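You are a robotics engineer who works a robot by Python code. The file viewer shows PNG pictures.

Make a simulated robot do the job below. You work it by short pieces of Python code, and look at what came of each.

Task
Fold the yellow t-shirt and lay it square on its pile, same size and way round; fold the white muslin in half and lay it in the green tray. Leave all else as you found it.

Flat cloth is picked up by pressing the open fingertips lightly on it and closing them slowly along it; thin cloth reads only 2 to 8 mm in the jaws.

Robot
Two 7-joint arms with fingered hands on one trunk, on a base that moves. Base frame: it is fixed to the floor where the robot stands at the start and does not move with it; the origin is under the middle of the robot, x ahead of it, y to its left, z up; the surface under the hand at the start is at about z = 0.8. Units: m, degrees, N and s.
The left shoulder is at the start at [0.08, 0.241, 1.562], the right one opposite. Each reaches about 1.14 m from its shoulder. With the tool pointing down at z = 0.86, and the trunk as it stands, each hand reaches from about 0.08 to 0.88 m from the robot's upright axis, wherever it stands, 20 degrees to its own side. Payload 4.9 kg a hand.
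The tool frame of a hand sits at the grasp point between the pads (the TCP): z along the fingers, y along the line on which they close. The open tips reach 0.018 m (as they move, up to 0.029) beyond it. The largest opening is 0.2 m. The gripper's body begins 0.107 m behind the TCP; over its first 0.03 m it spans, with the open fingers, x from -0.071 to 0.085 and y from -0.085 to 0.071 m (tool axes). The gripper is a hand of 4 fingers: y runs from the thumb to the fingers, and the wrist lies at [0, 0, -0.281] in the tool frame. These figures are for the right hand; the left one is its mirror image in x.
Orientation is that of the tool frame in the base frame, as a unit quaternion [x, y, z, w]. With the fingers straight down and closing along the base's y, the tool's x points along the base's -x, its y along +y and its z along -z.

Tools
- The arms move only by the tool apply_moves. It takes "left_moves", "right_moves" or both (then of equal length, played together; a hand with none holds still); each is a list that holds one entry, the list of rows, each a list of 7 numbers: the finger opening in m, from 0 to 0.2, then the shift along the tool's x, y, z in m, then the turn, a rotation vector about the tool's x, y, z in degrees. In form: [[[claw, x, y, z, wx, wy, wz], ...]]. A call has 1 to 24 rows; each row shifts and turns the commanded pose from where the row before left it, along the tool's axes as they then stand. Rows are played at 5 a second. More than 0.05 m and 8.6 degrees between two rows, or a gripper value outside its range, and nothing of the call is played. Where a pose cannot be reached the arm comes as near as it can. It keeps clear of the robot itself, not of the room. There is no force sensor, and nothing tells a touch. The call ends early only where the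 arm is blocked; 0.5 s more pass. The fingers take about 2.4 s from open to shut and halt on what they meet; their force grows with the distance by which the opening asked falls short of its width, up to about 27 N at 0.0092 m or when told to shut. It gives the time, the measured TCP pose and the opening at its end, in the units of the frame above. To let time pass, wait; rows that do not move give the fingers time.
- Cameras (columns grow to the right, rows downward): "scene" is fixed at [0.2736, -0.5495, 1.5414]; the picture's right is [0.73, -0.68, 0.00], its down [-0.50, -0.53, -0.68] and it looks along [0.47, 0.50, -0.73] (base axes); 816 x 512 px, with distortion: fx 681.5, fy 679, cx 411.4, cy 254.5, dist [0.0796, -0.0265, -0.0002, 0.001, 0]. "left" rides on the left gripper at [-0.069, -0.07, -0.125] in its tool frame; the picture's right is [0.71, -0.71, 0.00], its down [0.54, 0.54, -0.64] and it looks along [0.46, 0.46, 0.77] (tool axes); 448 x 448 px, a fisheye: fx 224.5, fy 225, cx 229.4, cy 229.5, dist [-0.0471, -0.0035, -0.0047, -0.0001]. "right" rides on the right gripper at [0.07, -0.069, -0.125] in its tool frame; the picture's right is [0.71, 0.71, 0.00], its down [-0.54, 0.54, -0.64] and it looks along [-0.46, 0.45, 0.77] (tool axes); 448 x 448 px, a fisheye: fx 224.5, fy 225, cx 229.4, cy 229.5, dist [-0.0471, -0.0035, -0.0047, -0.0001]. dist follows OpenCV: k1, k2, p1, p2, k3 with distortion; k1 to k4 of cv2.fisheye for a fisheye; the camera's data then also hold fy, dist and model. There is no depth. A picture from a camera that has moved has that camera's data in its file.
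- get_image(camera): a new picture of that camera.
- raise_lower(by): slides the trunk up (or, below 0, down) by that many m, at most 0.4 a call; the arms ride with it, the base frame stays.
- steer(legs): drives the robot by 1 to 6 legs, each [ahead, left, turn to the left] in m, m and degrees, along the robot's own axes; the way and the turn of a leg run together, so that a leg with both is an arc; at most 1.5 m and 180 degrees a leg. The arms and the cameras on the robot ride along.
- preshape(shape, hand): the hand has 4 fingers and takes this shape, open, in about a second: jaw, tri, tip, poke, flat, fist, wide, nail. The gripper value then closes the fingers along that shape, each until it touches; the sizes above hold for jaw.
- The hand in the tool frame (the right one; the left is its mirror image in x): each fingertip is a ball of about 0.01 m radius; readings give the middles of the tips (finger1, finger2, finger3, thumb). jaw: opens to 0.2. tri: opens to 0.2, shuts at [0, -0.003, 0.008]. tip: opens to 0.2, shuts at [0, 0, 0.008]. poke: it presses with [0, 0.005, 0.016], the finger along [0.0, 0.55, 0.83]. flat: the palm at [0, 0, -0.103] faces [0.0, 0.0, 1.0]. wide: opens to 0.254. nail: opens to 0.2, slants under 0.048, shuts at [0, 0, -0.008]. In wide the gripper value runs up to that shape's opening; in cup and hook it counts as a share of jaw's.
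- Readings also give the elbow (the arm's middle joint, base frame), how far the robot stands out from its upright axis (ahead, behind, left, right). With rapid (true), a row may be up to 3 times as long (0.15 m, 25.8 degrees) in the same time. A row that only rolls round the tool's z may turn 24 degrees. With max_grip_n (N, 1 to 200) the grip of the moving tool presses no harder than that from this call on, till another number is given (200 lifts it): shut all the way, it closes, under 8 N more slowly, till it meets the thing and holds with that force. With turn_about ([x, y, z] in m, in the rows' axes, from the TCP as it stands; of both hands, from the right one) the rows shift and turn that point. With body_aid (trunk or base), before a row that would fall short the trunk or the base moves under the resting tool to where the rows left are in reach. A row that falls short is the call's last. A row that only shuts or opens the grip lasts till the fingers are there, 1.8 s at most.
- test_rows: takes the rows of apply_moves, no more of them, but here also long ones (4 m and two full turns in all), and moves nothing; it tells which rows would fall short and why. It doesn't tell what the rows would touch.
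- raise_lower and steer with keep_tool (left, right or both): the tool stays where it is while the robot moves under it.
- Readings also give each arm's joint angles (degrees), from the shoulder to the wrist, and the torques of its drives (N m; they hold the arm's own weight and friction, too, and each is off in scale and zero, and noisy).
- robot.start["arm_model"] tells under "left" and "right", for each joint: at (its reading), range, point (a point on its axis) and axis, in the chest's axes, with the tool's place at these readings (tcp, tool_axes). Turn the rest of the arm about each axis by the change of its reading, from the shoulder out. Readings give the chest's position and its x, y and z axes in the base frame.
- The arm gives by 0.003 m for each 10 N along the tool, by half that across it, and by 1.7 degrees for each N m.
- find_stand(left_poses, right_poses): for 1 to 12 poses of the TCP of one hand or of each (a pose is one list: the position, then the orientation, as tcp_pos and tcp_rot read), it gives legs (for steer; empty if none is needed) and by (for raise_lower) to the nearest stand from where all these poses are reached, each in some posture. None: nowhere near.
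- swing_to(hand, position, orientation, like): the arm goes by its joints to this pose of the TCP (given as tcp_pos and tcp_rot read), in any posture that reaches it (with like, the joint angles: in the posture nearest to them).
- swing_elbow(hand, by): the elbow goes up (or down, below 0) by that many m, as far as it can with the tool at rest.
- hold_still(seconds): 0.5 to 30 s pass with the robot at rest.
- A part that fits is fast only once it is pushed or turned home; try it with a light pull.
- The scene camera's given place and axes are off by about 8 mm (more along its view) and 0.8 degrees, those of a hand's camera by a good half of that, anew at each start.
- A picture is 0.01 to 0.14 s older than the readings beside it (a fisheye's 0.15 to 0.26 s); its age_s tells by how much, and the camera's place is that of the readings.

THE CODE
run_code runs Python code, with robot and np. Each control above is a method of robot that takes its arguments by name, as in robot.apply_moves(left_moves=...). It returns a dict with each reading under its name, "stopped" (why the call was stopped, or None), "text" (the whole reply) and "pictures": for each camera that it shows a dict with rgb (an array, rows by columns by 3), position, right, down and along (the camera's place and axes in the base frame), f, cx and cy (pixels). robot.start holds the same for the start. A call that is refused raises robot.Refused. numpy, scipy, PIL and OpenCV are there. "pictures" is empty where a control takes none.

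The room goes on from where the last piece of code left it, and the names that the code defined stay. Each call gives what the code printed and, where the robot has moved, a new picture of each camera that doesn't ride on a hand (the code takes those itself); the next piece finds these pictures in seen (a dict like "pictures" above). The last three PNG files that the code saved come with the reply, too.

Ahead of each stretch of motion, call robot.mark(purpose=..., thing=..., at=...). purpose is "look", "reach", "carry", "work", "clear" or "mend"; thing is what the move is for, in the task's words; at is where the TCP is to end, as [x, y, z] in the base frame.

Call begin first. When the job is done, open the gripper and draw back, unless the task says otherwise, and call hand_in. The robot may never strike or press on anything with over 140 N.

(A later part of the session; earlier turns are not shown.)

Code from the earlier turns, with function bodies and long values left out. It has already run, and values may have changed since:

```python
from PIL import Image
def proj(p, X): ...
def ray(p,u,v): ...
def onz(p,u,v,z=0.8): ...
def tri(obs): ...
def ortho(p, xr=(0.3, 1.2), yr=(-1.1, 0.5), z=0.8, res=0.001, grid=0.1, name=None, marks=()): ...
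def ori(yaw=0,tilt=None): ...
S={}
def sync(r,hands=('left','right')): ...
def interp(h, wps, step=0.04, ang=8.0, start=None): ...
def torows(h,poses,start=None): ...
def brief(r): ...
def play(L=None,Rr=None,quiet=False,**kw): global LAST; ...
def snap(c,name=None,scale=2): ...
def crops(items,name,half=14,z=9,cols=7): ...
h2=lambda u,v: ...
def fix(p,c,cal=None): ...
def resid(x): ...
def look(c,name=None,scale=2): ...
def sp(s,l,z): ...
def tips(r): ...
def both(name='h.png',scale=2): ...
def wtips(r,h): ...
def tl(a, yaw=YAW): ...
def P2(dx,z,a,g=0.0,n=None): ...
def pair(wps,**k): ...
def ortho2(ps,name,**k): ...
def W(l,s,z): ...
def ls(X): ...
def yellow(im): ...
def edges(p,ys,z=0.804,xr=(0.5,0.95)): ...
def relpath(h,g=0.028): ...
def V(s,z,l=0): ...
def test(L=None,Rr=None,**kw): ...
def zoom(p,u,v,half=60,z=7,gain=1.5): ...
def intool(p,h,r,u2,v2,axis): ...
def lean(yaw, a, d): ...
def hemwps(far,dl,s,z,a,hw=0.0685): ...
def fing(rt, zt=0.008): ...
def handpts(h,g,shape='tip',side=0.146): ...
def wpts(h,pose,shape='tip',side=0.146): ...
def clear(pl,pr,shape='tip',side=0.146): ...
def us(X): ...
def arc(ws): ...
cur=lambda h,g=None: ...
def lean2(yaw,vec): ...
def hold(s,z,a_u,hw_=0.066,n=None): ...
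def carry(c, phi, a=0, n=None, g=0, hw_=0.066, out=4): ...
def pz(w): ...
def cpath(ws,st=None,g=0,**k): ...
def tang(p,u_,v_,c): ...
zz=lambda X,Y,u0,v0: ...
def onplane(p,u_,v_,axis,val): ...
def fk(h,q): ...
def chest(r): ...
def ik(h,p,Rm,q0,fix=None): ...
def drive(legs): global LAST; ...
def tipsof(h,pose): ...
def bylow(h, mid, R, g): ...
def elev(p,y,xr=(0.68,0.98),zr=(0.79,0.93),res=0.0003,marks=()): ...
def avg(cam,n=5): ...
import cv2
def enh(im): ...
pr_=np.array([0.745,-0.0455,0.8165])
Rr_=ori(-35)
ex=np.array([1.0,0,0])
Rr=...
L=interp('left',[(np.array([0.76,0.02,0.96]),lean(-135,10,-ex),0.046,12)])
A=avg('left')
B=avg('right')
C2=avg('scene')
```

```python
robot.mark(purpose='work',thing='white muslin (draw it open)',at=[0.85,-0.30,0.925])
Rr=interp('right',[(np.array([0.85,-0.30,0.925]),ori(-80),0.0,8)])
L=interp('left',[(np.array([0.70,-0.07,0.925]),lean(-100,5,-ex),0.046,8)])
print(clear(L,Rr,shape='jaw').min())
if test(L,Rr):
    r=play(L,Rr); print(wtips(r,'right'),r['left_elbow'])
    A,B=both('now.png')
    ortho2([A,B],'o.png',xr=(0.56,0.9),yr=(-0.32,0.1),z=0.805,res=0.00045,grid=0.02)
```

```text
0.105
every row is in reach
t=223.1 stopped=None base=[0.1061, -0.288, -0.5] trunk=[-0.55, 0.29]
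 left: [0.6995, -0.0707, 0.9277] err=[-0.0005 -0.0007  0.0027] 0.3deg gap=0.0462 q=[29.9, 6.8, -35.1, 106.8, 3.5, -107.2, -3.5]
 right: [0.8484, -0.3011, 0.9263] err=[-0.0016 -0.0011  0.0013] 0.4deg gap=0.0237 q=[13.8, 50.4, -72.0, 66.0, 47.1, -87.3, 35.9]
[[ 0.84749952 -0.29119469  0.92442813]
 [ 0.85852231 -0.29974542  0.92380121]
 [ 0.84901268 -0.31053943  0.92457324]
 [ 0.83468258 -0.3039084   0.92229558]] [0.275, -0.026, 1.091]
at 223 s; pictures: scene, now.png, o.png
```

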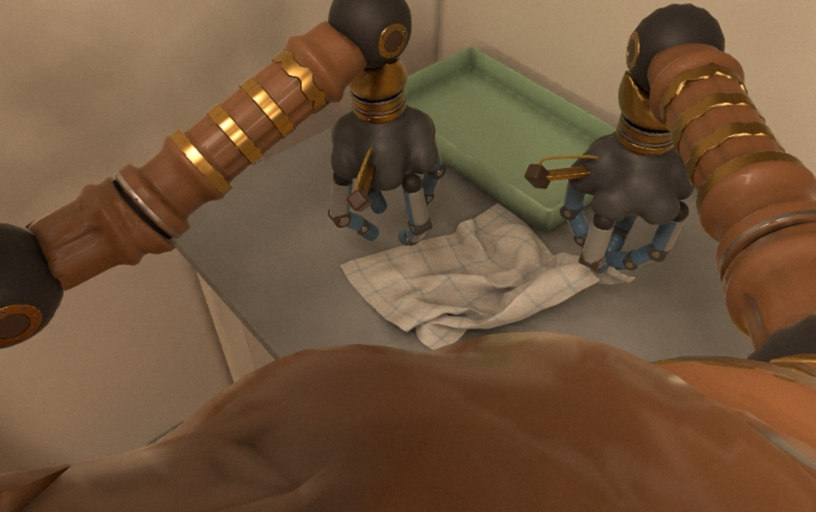

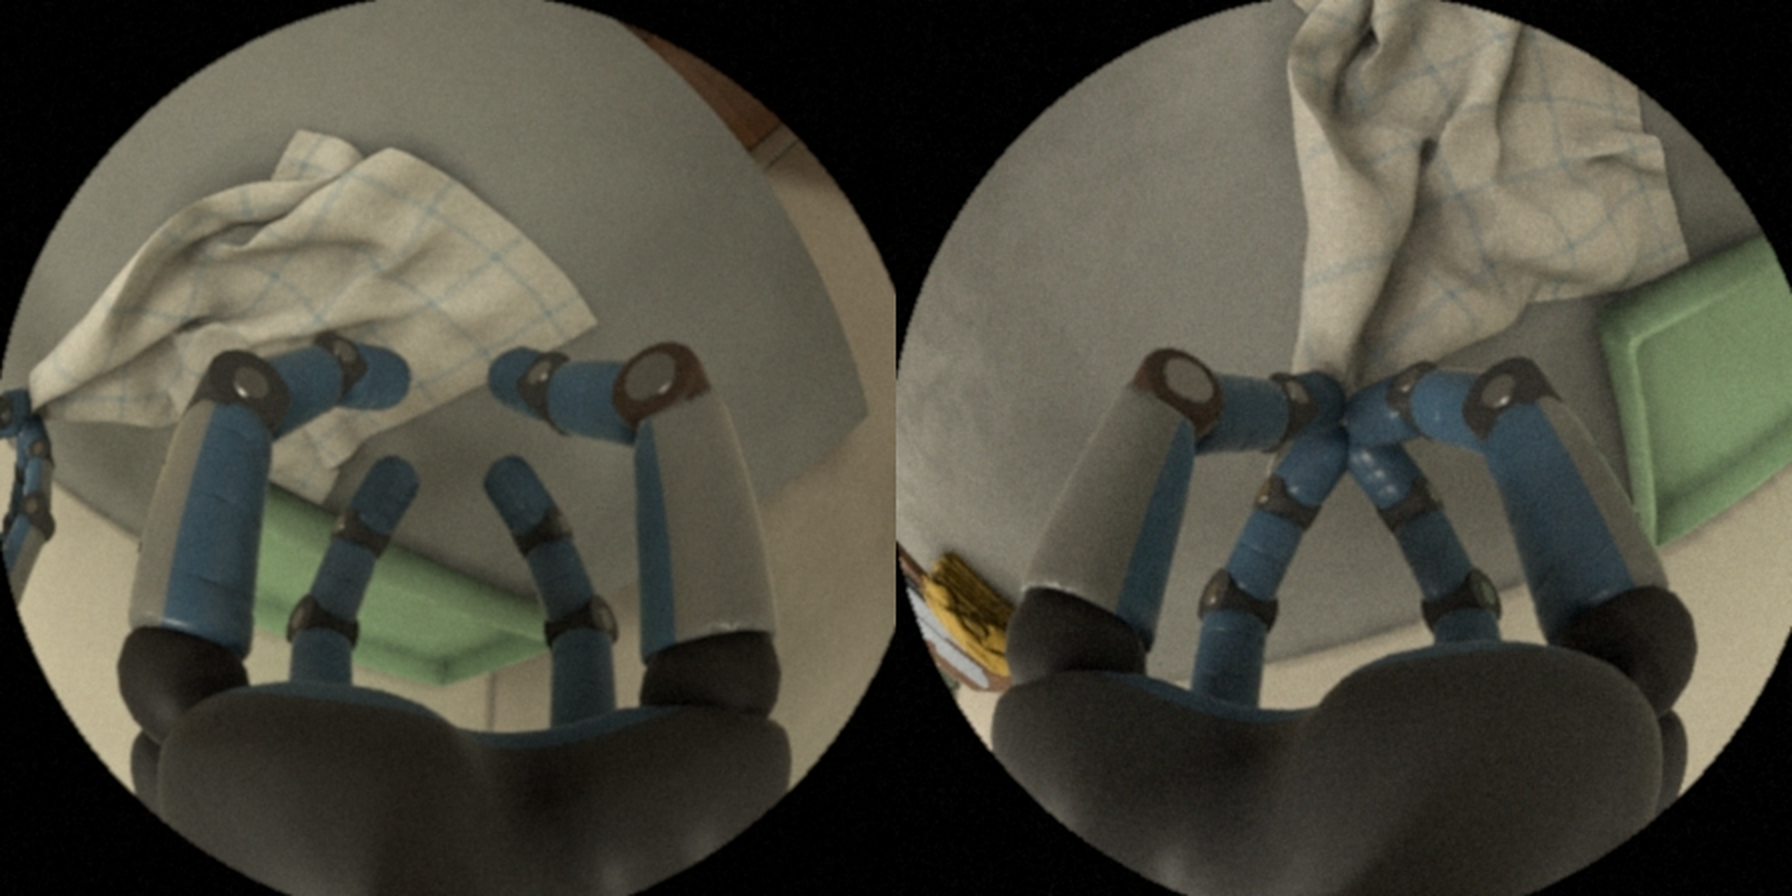

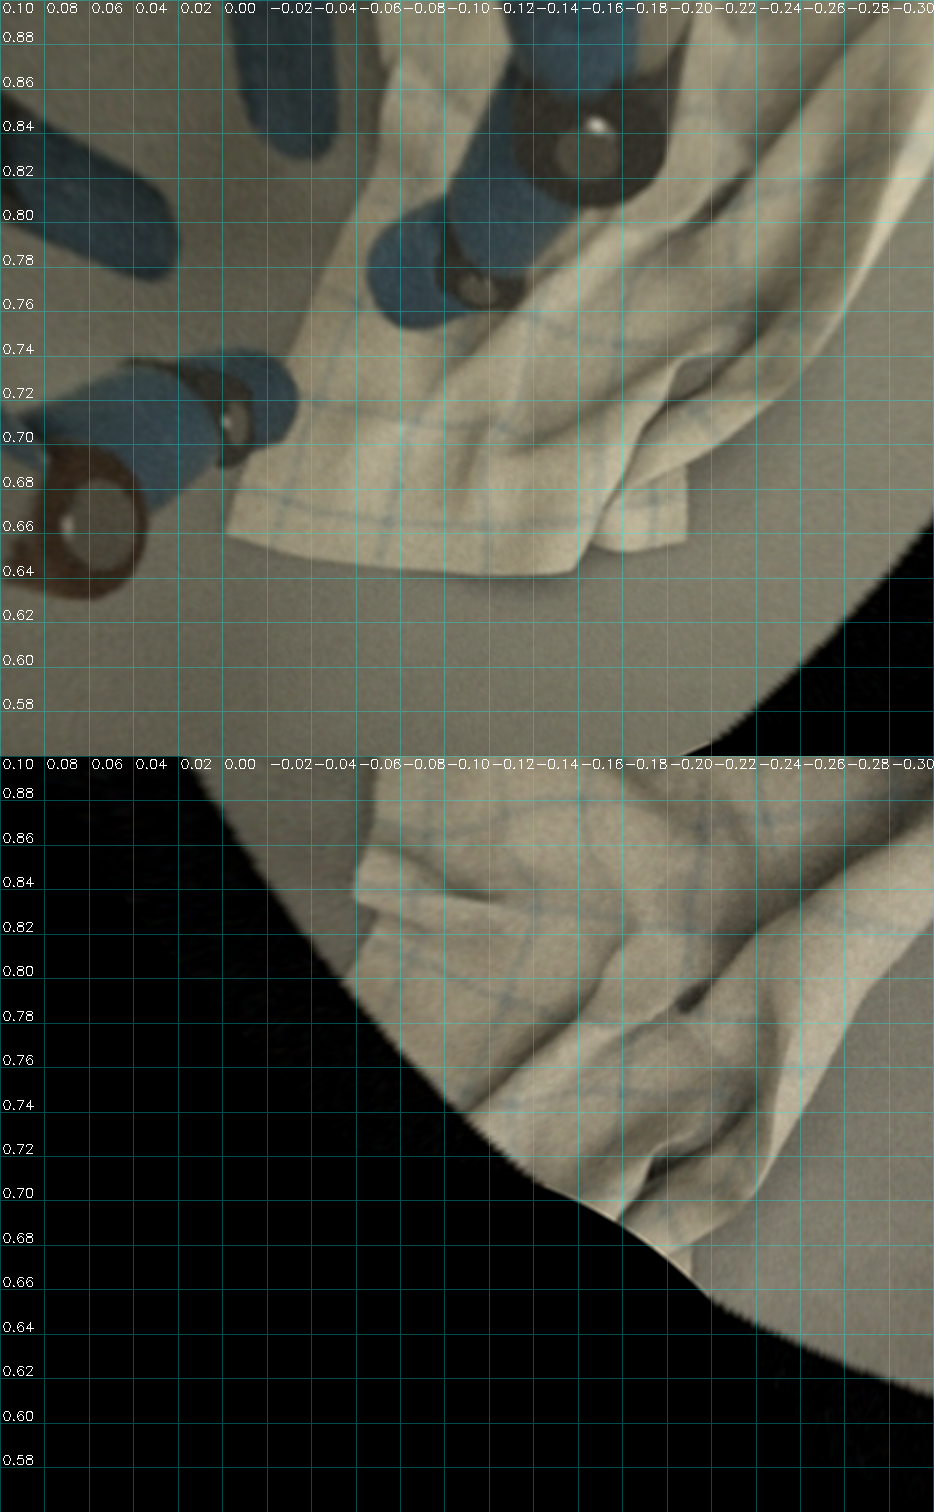

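```python
A=avg('left'); B=avg('right'); C2=avg('scene')
z=np.asarray(zoom(C2,485,275,half=155,z=6,gain=1.5))
Image.fromarray(z[400:1450]).save('z2.png')
def blue(im,s=2.5):
    im=np.asarray(im).astype(float); g=(im[...,2]+1)/(im[...,0]+1); g=cv2.GaussianBlur(g,(0,0),s)-cv2.GaussianBlur(g,(0,0),s*6)
    out=np.asarray(im).astype(float)*(1-np.clip(g*14,0,0.7))[...,None]
    return np.clip(out,0,255).astype(np.uint8)
ortho2([C2,B],'o.png',xr=(0.6,0.98),yr=(-0.36,0.04),z=0.804,res=0.00042,grid=0.05)
```

```text
at 223 s; pictures: z2.png, o.png
```

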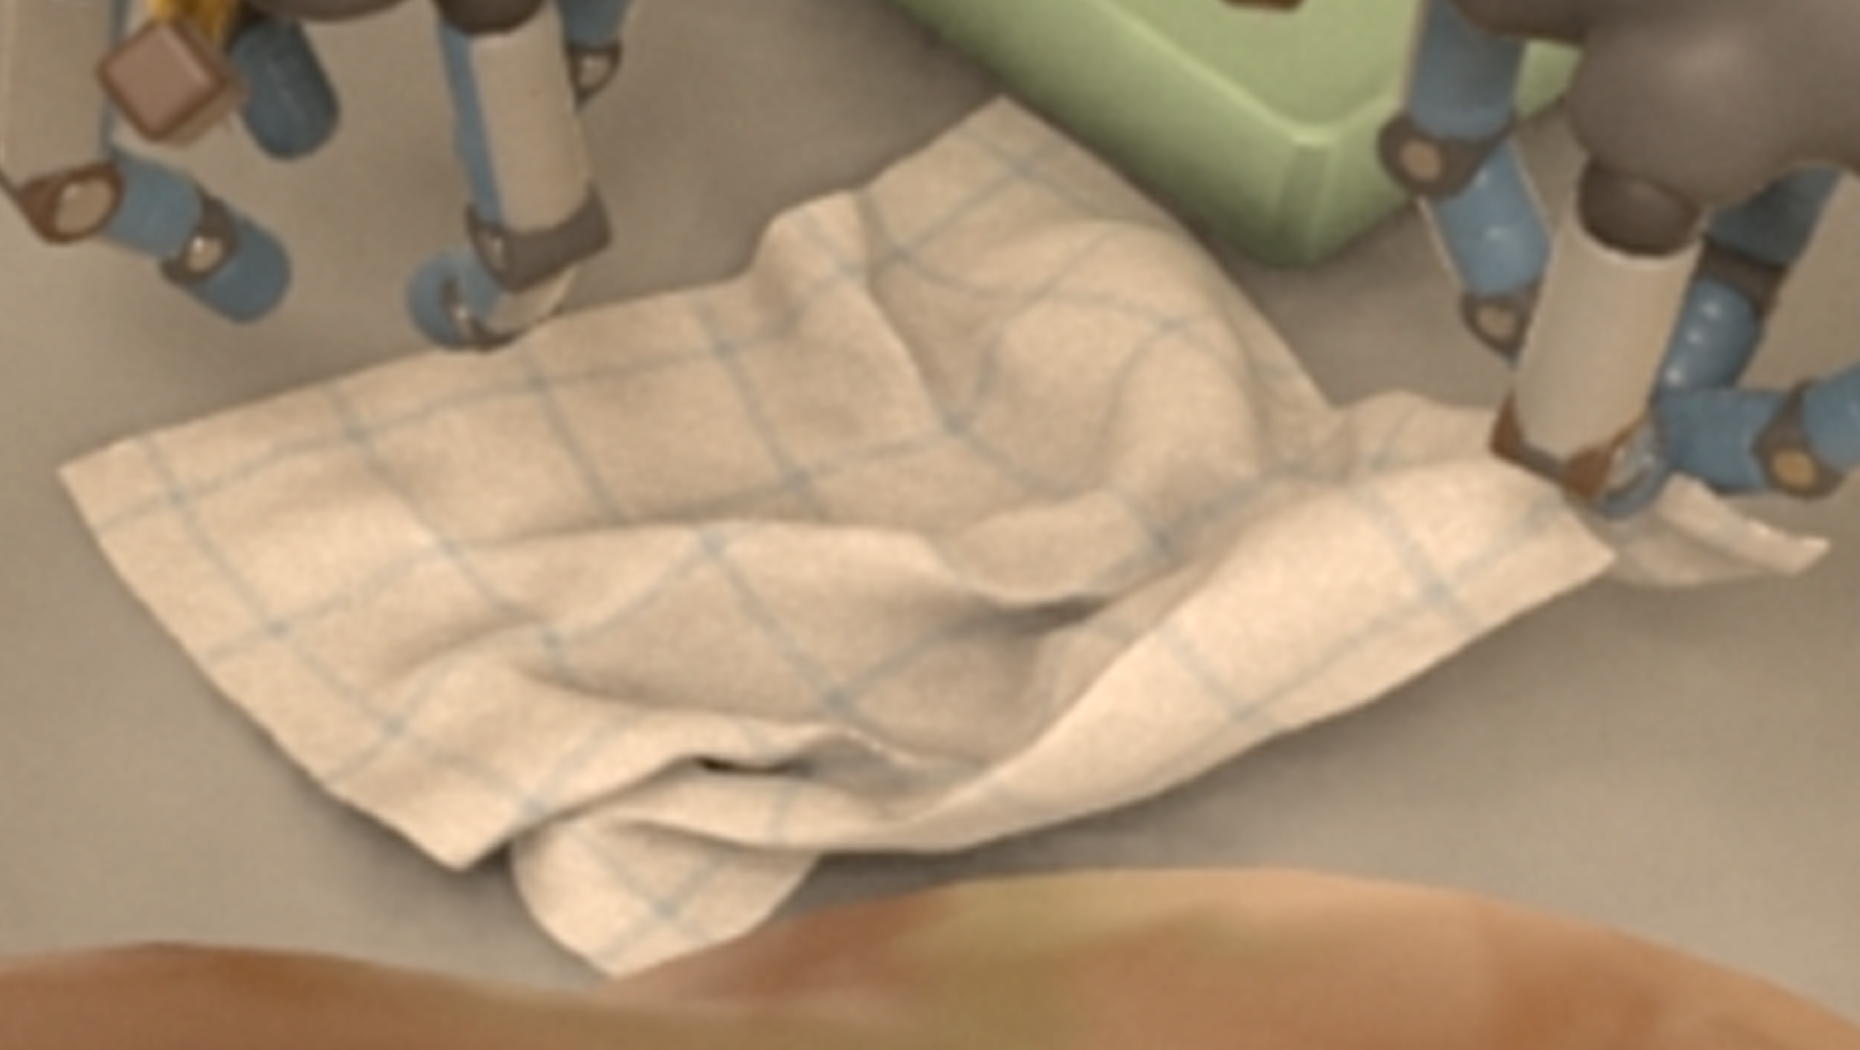

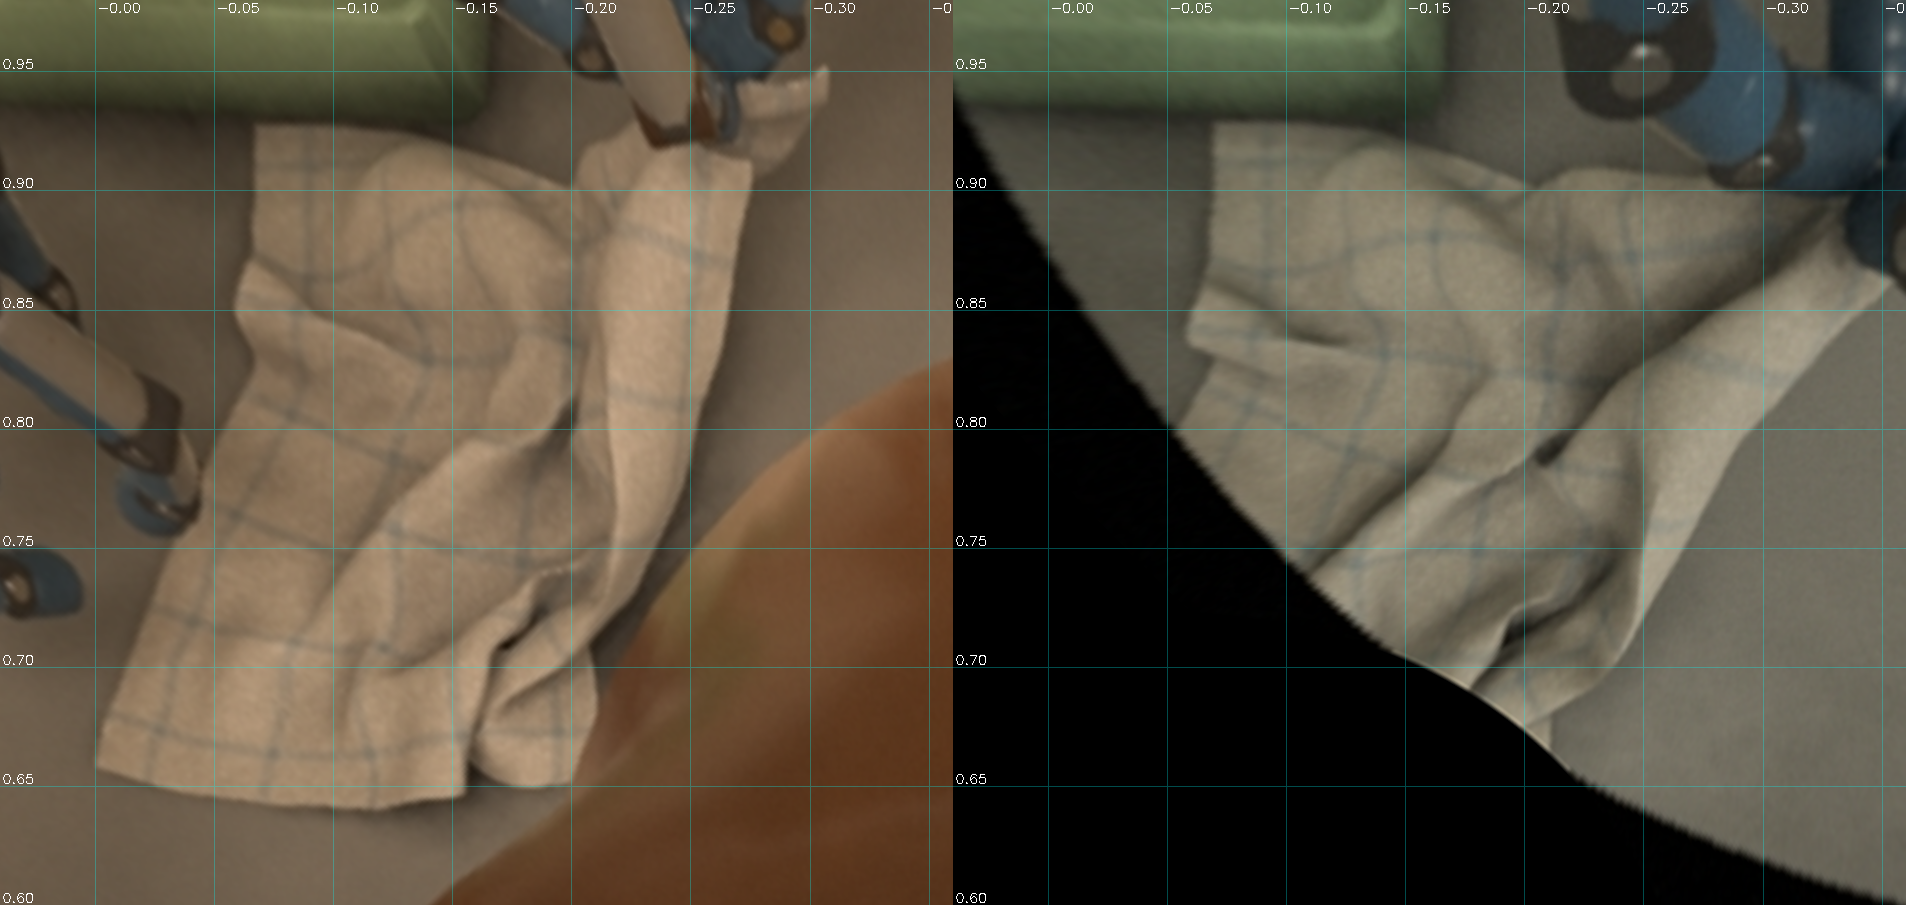

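```python
robot.mark(purpose='work',thing='white muslin (spread it flat)',at=[0.82,-0.338,0.82])
Rl_=ori(-150); pl0=np.array([0.6875,-0.046,0.8158]); pl1=np.array([0.645,-0.033,0.8158])
L=interp('left',[(pl0+[0,0,0.022],Rl_,0.046,7),(pl0,Rl_,0.046,3),(pl1,Rl_,0.046,6),(pl1,Rl_,0.046,3)])
p0=S['right']['p'].copy(); R0=S['right']['R']
Rr=interp('right',[(p0,R0,0.0,8),(np.array([0.835,-0.325,0.88]),ori(-70),0.0,4),(np.array([0.821,-0.338,0.845]),ori(-60),0.0,4),(np.array([0.821,-0.339,0.823]),ori(-60),0.0,3)])
print(len(L),len(Rr),clear(L,Rr,shape='jaw').min())
if test(L,Rr):
    r=play(L,Rr); print(wtips(r,'left'),r['left_elbow'])
    A,B=both('now.png')
    C2=avg('scene')
    ortho2([C2,B],'o.png',xr=(0.52,0.98),yr=(-0.42,0.04),z=0.804,res=0.0005,grid=0.05)
```

```text
19 19 0.114
every row is in reach
Traceback (most recent call last):
  File "code103", line 8, in <module>
    r=play(L,Rr); print(wtips(r,'left'),r['left_elbow'])
  File "code3", line 48, in play
    r=robot.apply_moves(**args,**kw); LAST=r
Refused: row 9 steps farther than a row can; nothing moved
at 223 s; pictures: scene
```

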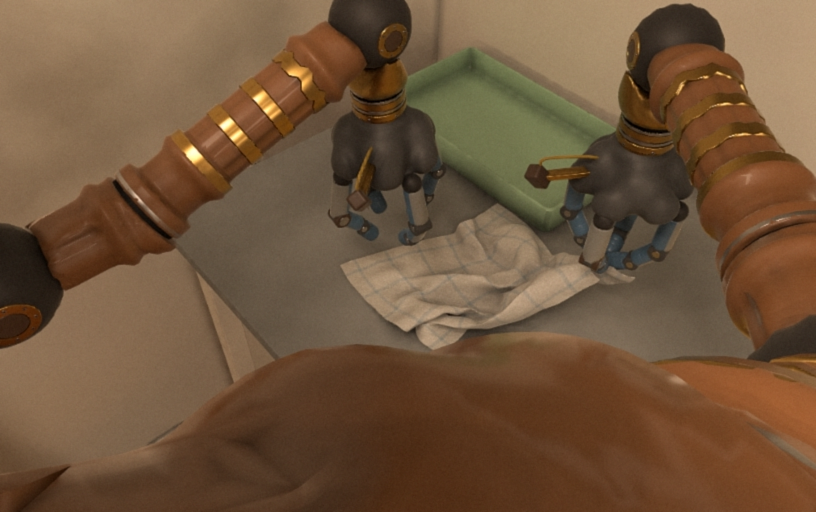

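```python
print({h:(S[h]['p'],np.round(S[h]['R'].as_quat(),3),S[h]['g']) for h in S})
print(p0,np.round(R0.as_quat(),3))
for a,b in zip(L,Rr): print(np.round(a[0],3),np.round(b[0],3),np.round(b[1].as_quat(),3))
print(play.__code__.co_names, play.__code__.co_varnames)
print(r['left_tcp_pos'],r['right_tcp_pos'],r['right_tcp_rot'])
```

```text
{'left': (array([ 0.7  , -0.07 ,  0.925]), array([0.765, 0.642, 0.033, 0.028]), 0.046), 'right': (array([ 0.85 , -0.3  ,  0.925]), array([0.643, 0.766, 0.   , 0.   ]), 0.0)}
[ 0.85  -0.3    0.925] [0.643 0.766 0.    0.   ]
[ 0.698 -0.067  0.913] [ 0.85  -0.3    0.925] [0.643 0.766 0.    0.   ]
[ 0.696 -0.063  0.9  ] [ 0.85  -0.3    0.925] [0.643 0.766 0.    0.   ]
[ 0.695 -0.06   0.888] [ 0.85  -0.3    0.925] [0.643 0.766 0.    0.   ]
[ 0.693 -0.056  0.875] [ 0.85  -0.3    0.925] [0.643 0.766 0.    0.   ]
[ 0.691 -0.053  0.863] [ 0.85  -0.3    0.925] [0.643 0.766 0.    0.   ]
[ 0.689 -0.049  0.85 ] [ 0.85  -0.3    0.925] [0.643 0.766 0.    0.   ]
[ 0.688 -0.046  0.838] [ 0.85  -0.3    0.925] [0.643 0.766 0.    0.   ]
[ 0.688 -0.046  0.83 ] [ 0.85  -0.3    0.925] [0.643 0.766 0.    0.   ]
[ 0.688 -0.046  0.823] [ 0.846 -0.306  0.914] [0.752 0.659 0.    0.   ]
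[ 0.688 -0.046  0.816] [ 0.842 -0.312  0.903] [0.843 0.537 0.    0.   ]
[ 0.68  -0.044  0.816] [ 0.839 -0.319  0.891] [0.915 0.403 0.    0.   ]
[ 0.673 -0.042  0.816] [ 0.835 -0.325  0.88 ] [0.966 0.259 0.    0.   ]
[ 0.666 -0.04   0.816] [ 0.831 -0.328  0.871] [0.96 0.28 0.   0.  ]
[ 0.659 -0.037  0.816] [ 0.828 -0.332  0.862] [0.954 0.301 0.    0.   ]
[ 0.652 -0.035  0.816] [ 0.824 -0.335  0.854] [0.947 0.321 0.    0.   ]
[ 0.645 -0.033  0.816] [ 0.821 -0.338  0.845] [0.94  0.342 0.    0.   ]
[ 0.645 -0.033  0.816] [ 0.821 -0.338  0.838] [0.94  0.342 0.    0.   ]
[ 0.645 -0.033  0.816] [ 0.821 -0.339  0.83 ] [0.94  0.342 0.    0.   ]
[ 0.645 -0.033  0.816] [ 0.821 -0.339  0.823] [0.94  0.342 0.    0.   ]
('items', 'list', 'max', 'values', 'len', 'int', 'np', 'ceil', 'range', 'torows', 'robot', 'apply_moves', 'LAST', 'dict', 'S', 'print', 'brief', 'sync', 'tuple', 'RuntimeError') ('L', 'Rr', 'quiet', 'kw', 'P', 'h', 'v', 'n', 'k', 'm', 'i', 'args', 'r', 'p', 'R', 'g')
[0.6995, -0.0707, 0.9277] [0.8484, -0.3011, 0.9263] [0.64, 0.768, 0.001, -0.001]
at 223 s; pictures: none, as the robot has not moved
```

```python
from scipy.spatial.transform import Rotation as Rot_
R0=Rot_.from_quat([0,1,0,0])
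print(np.round(ori(-80).as_quat(),3),np.round(ori(-45).as_quat(),3))
names=set()
for f in (ori,lean,lean2,interp,pair,play,test,clear,look,ortho,ortho2,elev,tipsof,wtips,drive,sync,zoom,tri,onz,ray,proj,torows,brief):
    names|={n for n in f.__code__.co_names if n in globals() and not callable(globals()[n])}
print(names)
assert np.allclose(np.abs(ori(-80).as_quat()),[0.643,0.766,0,0],atol=0.002)
Rl_=ori(-150)
L=interp('left',[(pl0+[0,0,0.022],Rl_,0.046,7),(pl0,Rl_,0.046,3),(pl1,Rl_,0.046,6),(pl1,Rl_,0.046,3)])
Rr=interp('right',[(S['right']['p'].copy(),S['right']['R'],0.0,8),(np.array([0.835,-0.325,0.88]),ori(-70),0.0,4),(np.array([0.821,-0.338,0.845]),ori(-60),0.0,4),(np.array([0.821,-0.339,0.823]),ori(-60),0.0,3)])
print(len(L),len(Rr),clear(L,Rr,shape='jaw').min())
if test(L,Rr):
    r=play(L,Rr); print(wtips(r,'left'),r['left_elbow'])
    A,B=both('now.png')
    C2=avg('scene')
    ortho2([C2,B],'o.png',xr=(0.52,0.98),yr=(-0.42,0.04),z=0.804,res=0.0005,grid=0.05)
```

```text
[0.643 0.766 0.    0.   ] [0.383 0.924 0.    0.   ]
{'Image', 'robot', 'LAST', 'R0', 'cv2', 'np', 'S'}
19 19 0.114
every row is in reach
t=227.4 stopped=None base=[0.1061, -0.288, -0.5] trunk=[-0.55, 0.29]
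 left: [0.6445, -0.0338, 0.8202] err=[-0.0005 -0.0008  0.0044] 0.2deg gap=0.0468 q=[36.4, -0.6, -34.0, 98.8, -0.5, -97.9, -61.9]
 right: [0.8194, -0.3407, 0.8242] err=[-0.0016 -0.0017  0.0012] 0.5deg gap=0.0237 q=[17.7, 45.6, -78.7, 61.0, 45.8, -77.4, 12.9]
[[ 0.61595003 -0.04991307  0.81222014]
 [ 0.6608758  -0.06174347  0.81175454]
 [ 0.67169705 -0.01786896  0.81237744]
 [ 0.62702669 -0.00507845  0.81154575]] [0.226, -0.05, 1.085]
at 227 s; pictures: scene, now.png, o.png
```

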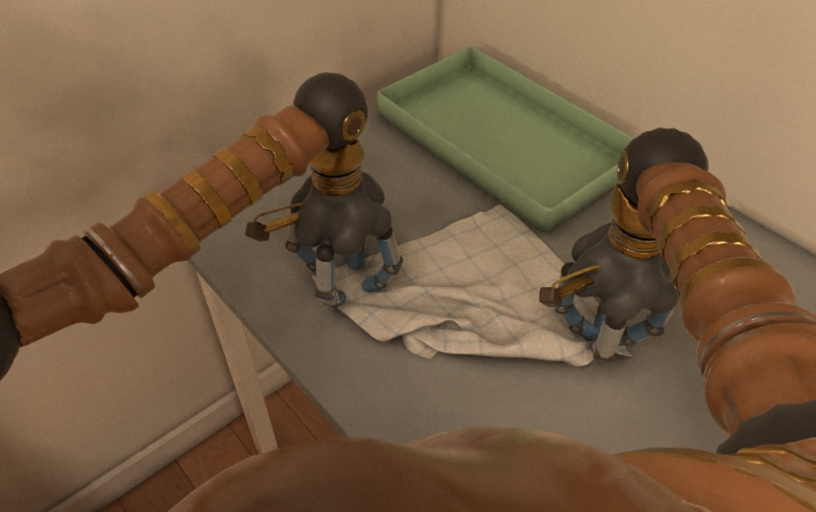

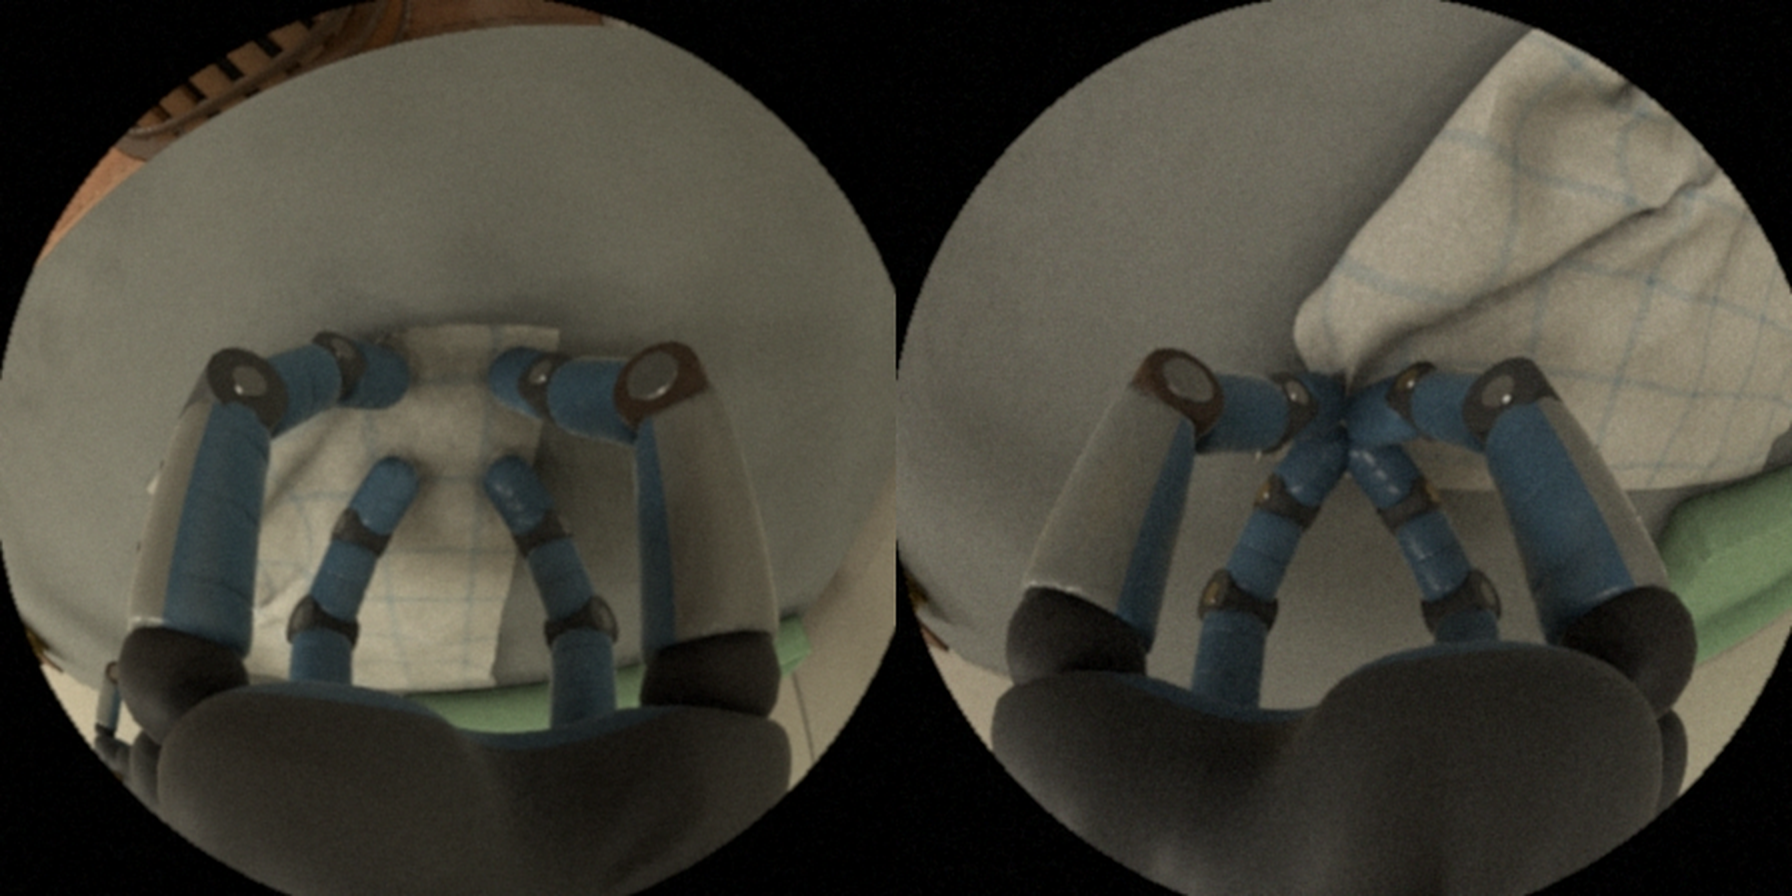

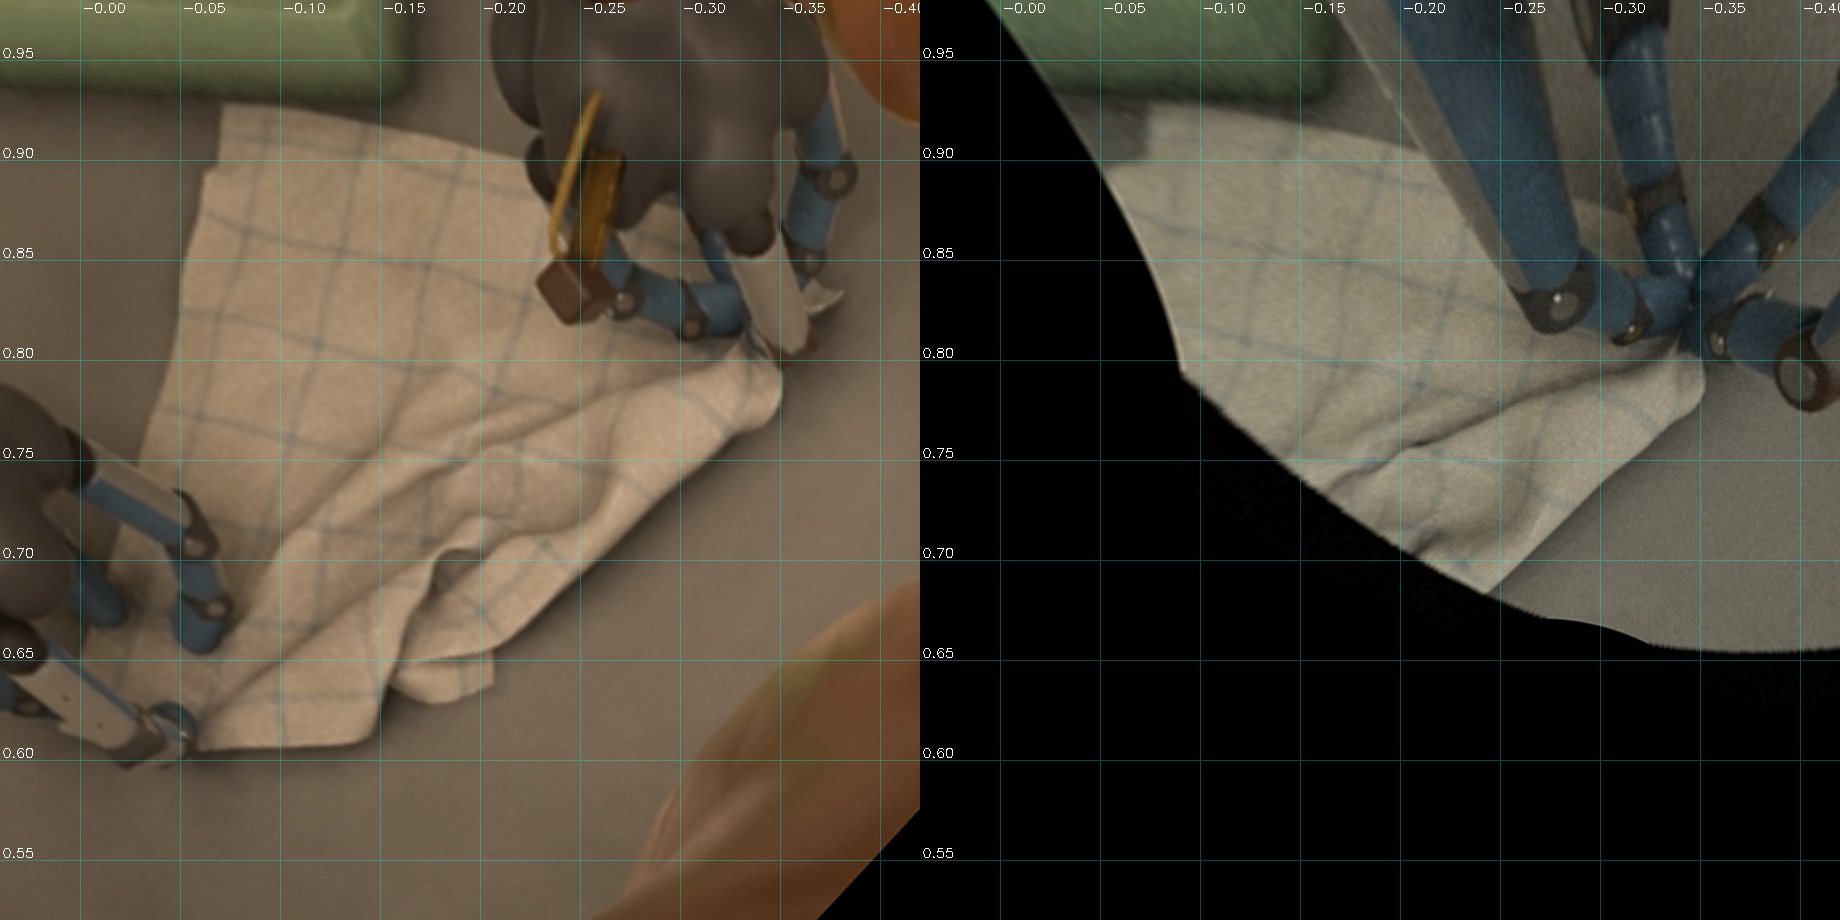

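```python
robot.mark(purpose='work',thing='white muslin (spread it flat)',at=[0.615,-0.215,0.85])
pa=np.array([0.821,-0.339,0.8175]); pb=pa+[0.0103,-0.0171,0]
Rr_=ori(-53)
pn=np.array([0.641,-0.195,0.0])-0.033*np.array([np.cos(np.radians(37)),np.sin(np.radians(37)),0])+[0.002,0.0015,0.8168]
Rr=interp('right',[(pa,ori(-60),0.0,1),(pb,ori(-60),0.046,7),(pb,ori(-60),0.046,1),(pb+[0,0,0.035],ori(-60),0.046,2),(pn+[0.04,-0.04,0.055],Rr_,0.046,5),(pn+[-0.006,-0.005,0.035],Rr_,0.046,2)])
print(pn,clear([(pl1,ori(-150),0.046)],Rr,shape='jaw').min())
if test(None,Rr):
    r=play(None,Rr); print(wtips(r,'right'),r['right_elbow'])
    A,B=both('now.png')
    C2=avg('scene')
    ortho2([C2,B],'o.png',xr=(0.52,0.98),yr=(-0.42,0.04),z=0.804,res=0.0005,grid=0.05,marks=[tuple(t[:2]) for t in wtips(r,'right')])
```

```text
[ 0.61664503 -0.2133599   0.8168    ] 0.066
every row is in reach
t=231.7 stopped=None base=[0.1061, -0.288, -0.5] trunk=[-0.55, 0.29]
 left: [0.6443, -0.0336, 0.8203] err=[-0.0007 -0.0006  0.0045] 0.2deg gap=0.0464 q=[36.3, -0.4, -34.0, 98.6, -0.3, -98.1, -61.9]
 right: [0.6084, -0.2211, 0.8534] err=[-0.0022 -0.0027  0.0016] 0.4deg gap=0.046 q=[24.0, 34.6, -91.8, 92.3, 34.7, -91.0, 31.3]
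[[ 0.58941593 -0.19581739  0.84445603]
 [ 0.63458641 -0.20059376  0.84512256]
 [ 0.62898225 -0.24764333  0.84583741]
 [ 0.58224118 -0.24079517  0.84527557]] [0.433, -0.597, 1.163]
at 232 s; pictures: scene, now.png, o.png
```

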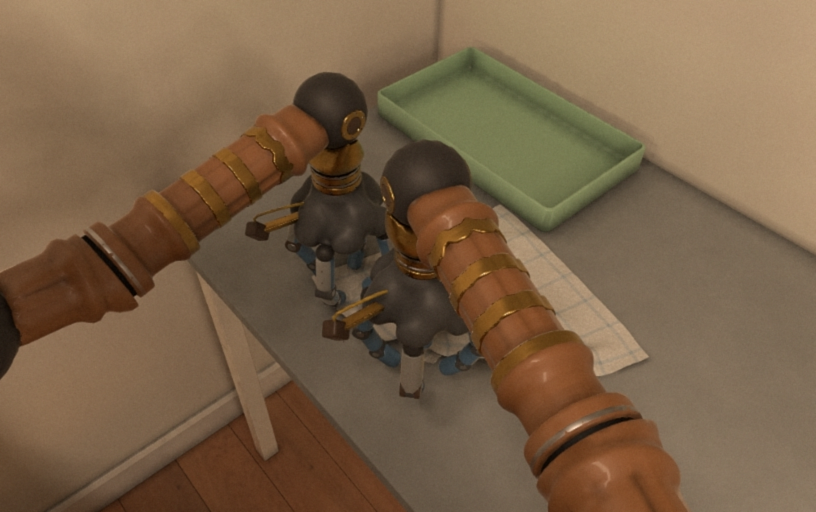

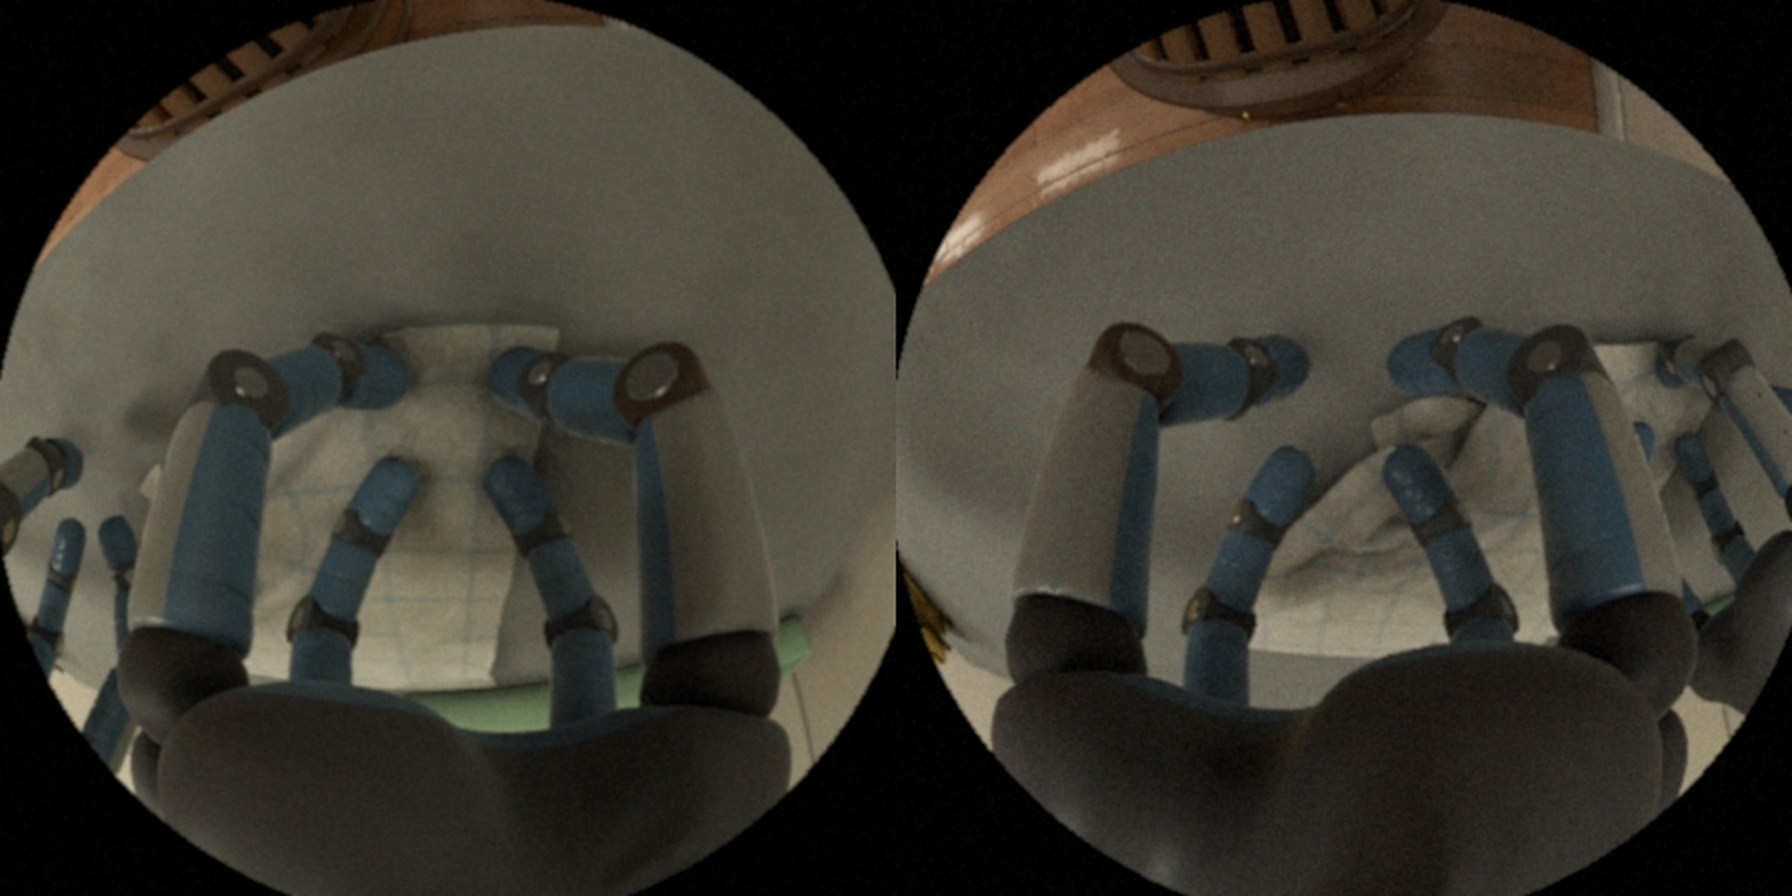

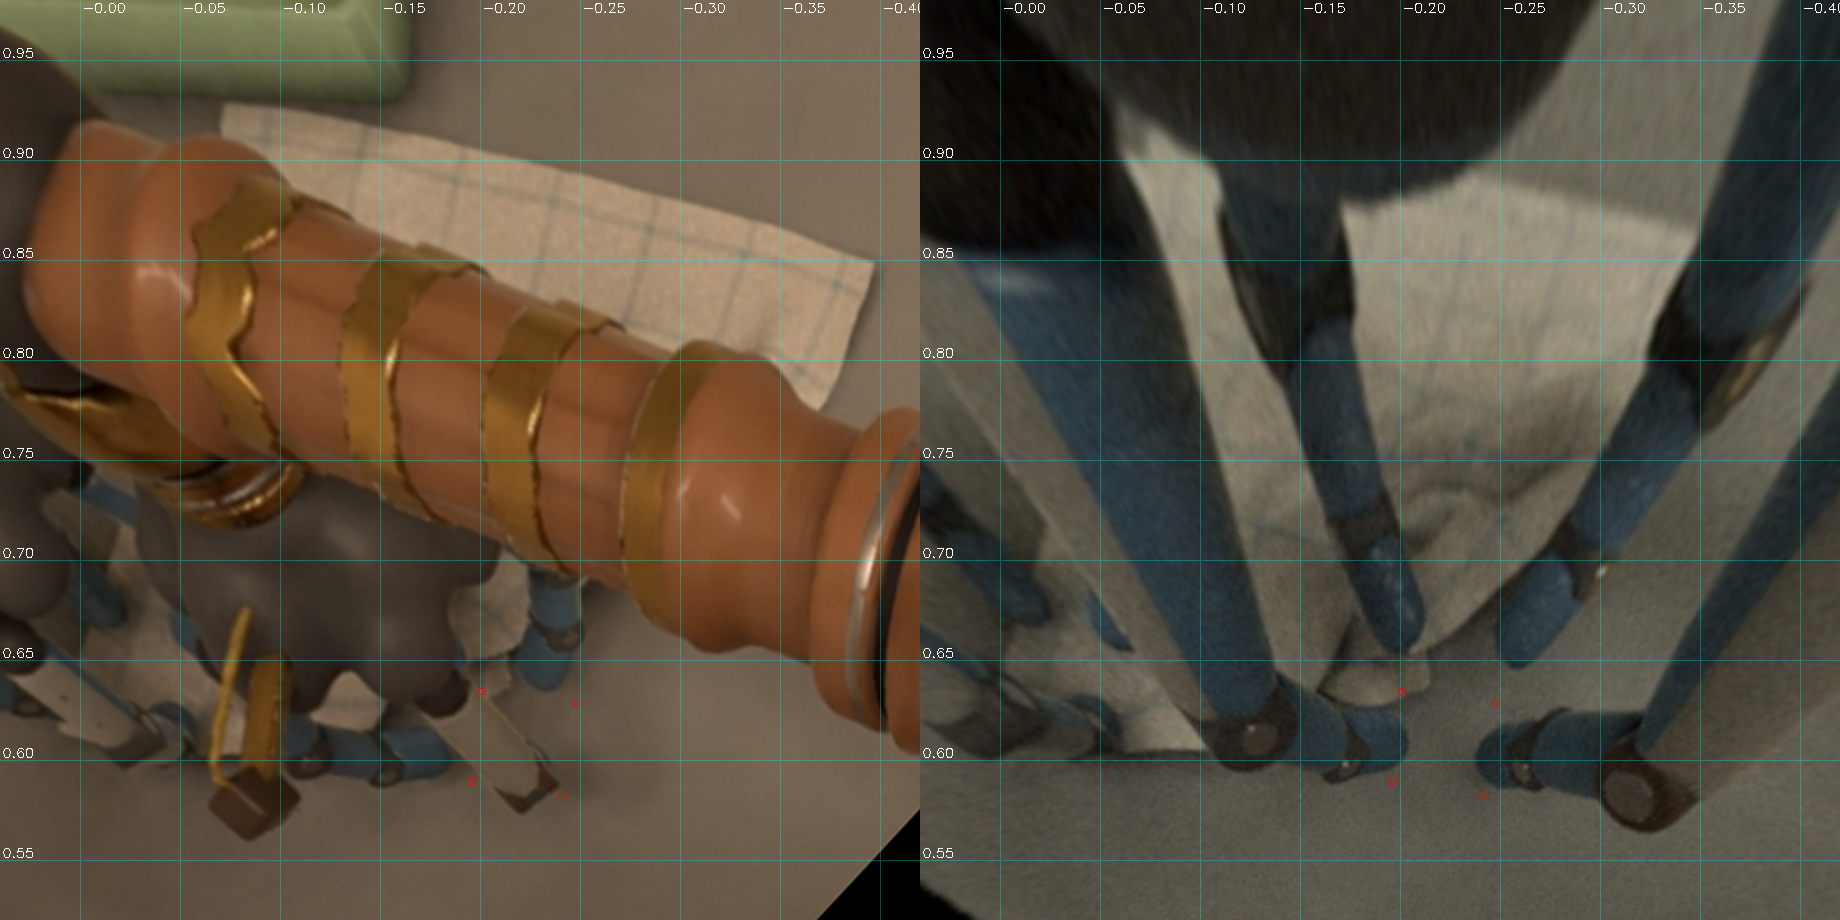

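```python
robot.mark(purpose='work',thing='white muslin (draw the last corner out)',at=[0.52,-0.325,0.82])
d37=np.array([np.cos(np.radians(37)),np.sin(np.radians(37)),0])
Rr_=lean(-53,5,d37)
pn=np.array([0.6195,-0.2192,0.8190])
print(tipsof('right',(pn+[-0.0022,-0.0027,0.0016],Rr_,0.046)))
Rr=interp('right',[(pn+[-0.002,-0.002,0.010],Rr_,0.046,2),(pn,Rr_,0.046,2),(pn,Rr_,0.046,1),(pn+[-0.05,-0.052,0],Rr_,0.046,5),(pn+[-0.097,-0.101,0],Rr_,0.046,5)])
if test(None,Rr):
    r=play(None,Rr); print(wtips(r,'right'),r['right_elbow'])
    A,B=both('now.png')
    C2=avg('scene')
    ortho2([C2,B],'o.png',xr=(0.48,0.98),yr=(-0.42,0.04),z=0.803,res=0.0005,grid=0.05,marks=[tuple(t[:2]) for t in wtips(r,'right')])
```

```text
[[ 0.59688326 -0.19596464  0.81263044]
 [ 0.64299784 -0.20253529  0.8097543 ]
 [ 0.63660305 -0.24867458  0.81263044]
 [ 0.59048847 -0.24210394  0.81550658]]
every row is in reach
t=235.0 stopped=None base=[0.1061, -0.288, -0.5] trunk=[-0.55, 0.29]
 left: [0.6438, -0.0338, 0.8204] err=[-0.0012 -0.0008  0.0046] 0.1deg gap=0.0468 q=[36.4, -0.3, -34.0, 98.5, -0.2, -98.0, -61.9]
 right: [0.5215, -0.3238, 0.8227] err=[-0.001  -0.0036  0.0037] 0.8deg gap=0.0462 q=[49.6, 33.8, -114.8, 103.9, 32.4, -92.3, 30.7]
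[[ 0.50180795 -0.29908518  0.81369994]
 [ 0.54698779 -0.30351713  0.81203568]
 [ 0.54187517 -0.35052141  0.81520409]
 [ 0.49511365 -0.34402583  0.81696708]] [0.365, -0.685, 1.15]
at 235 s; pictures: scene, now.png, o.png
```

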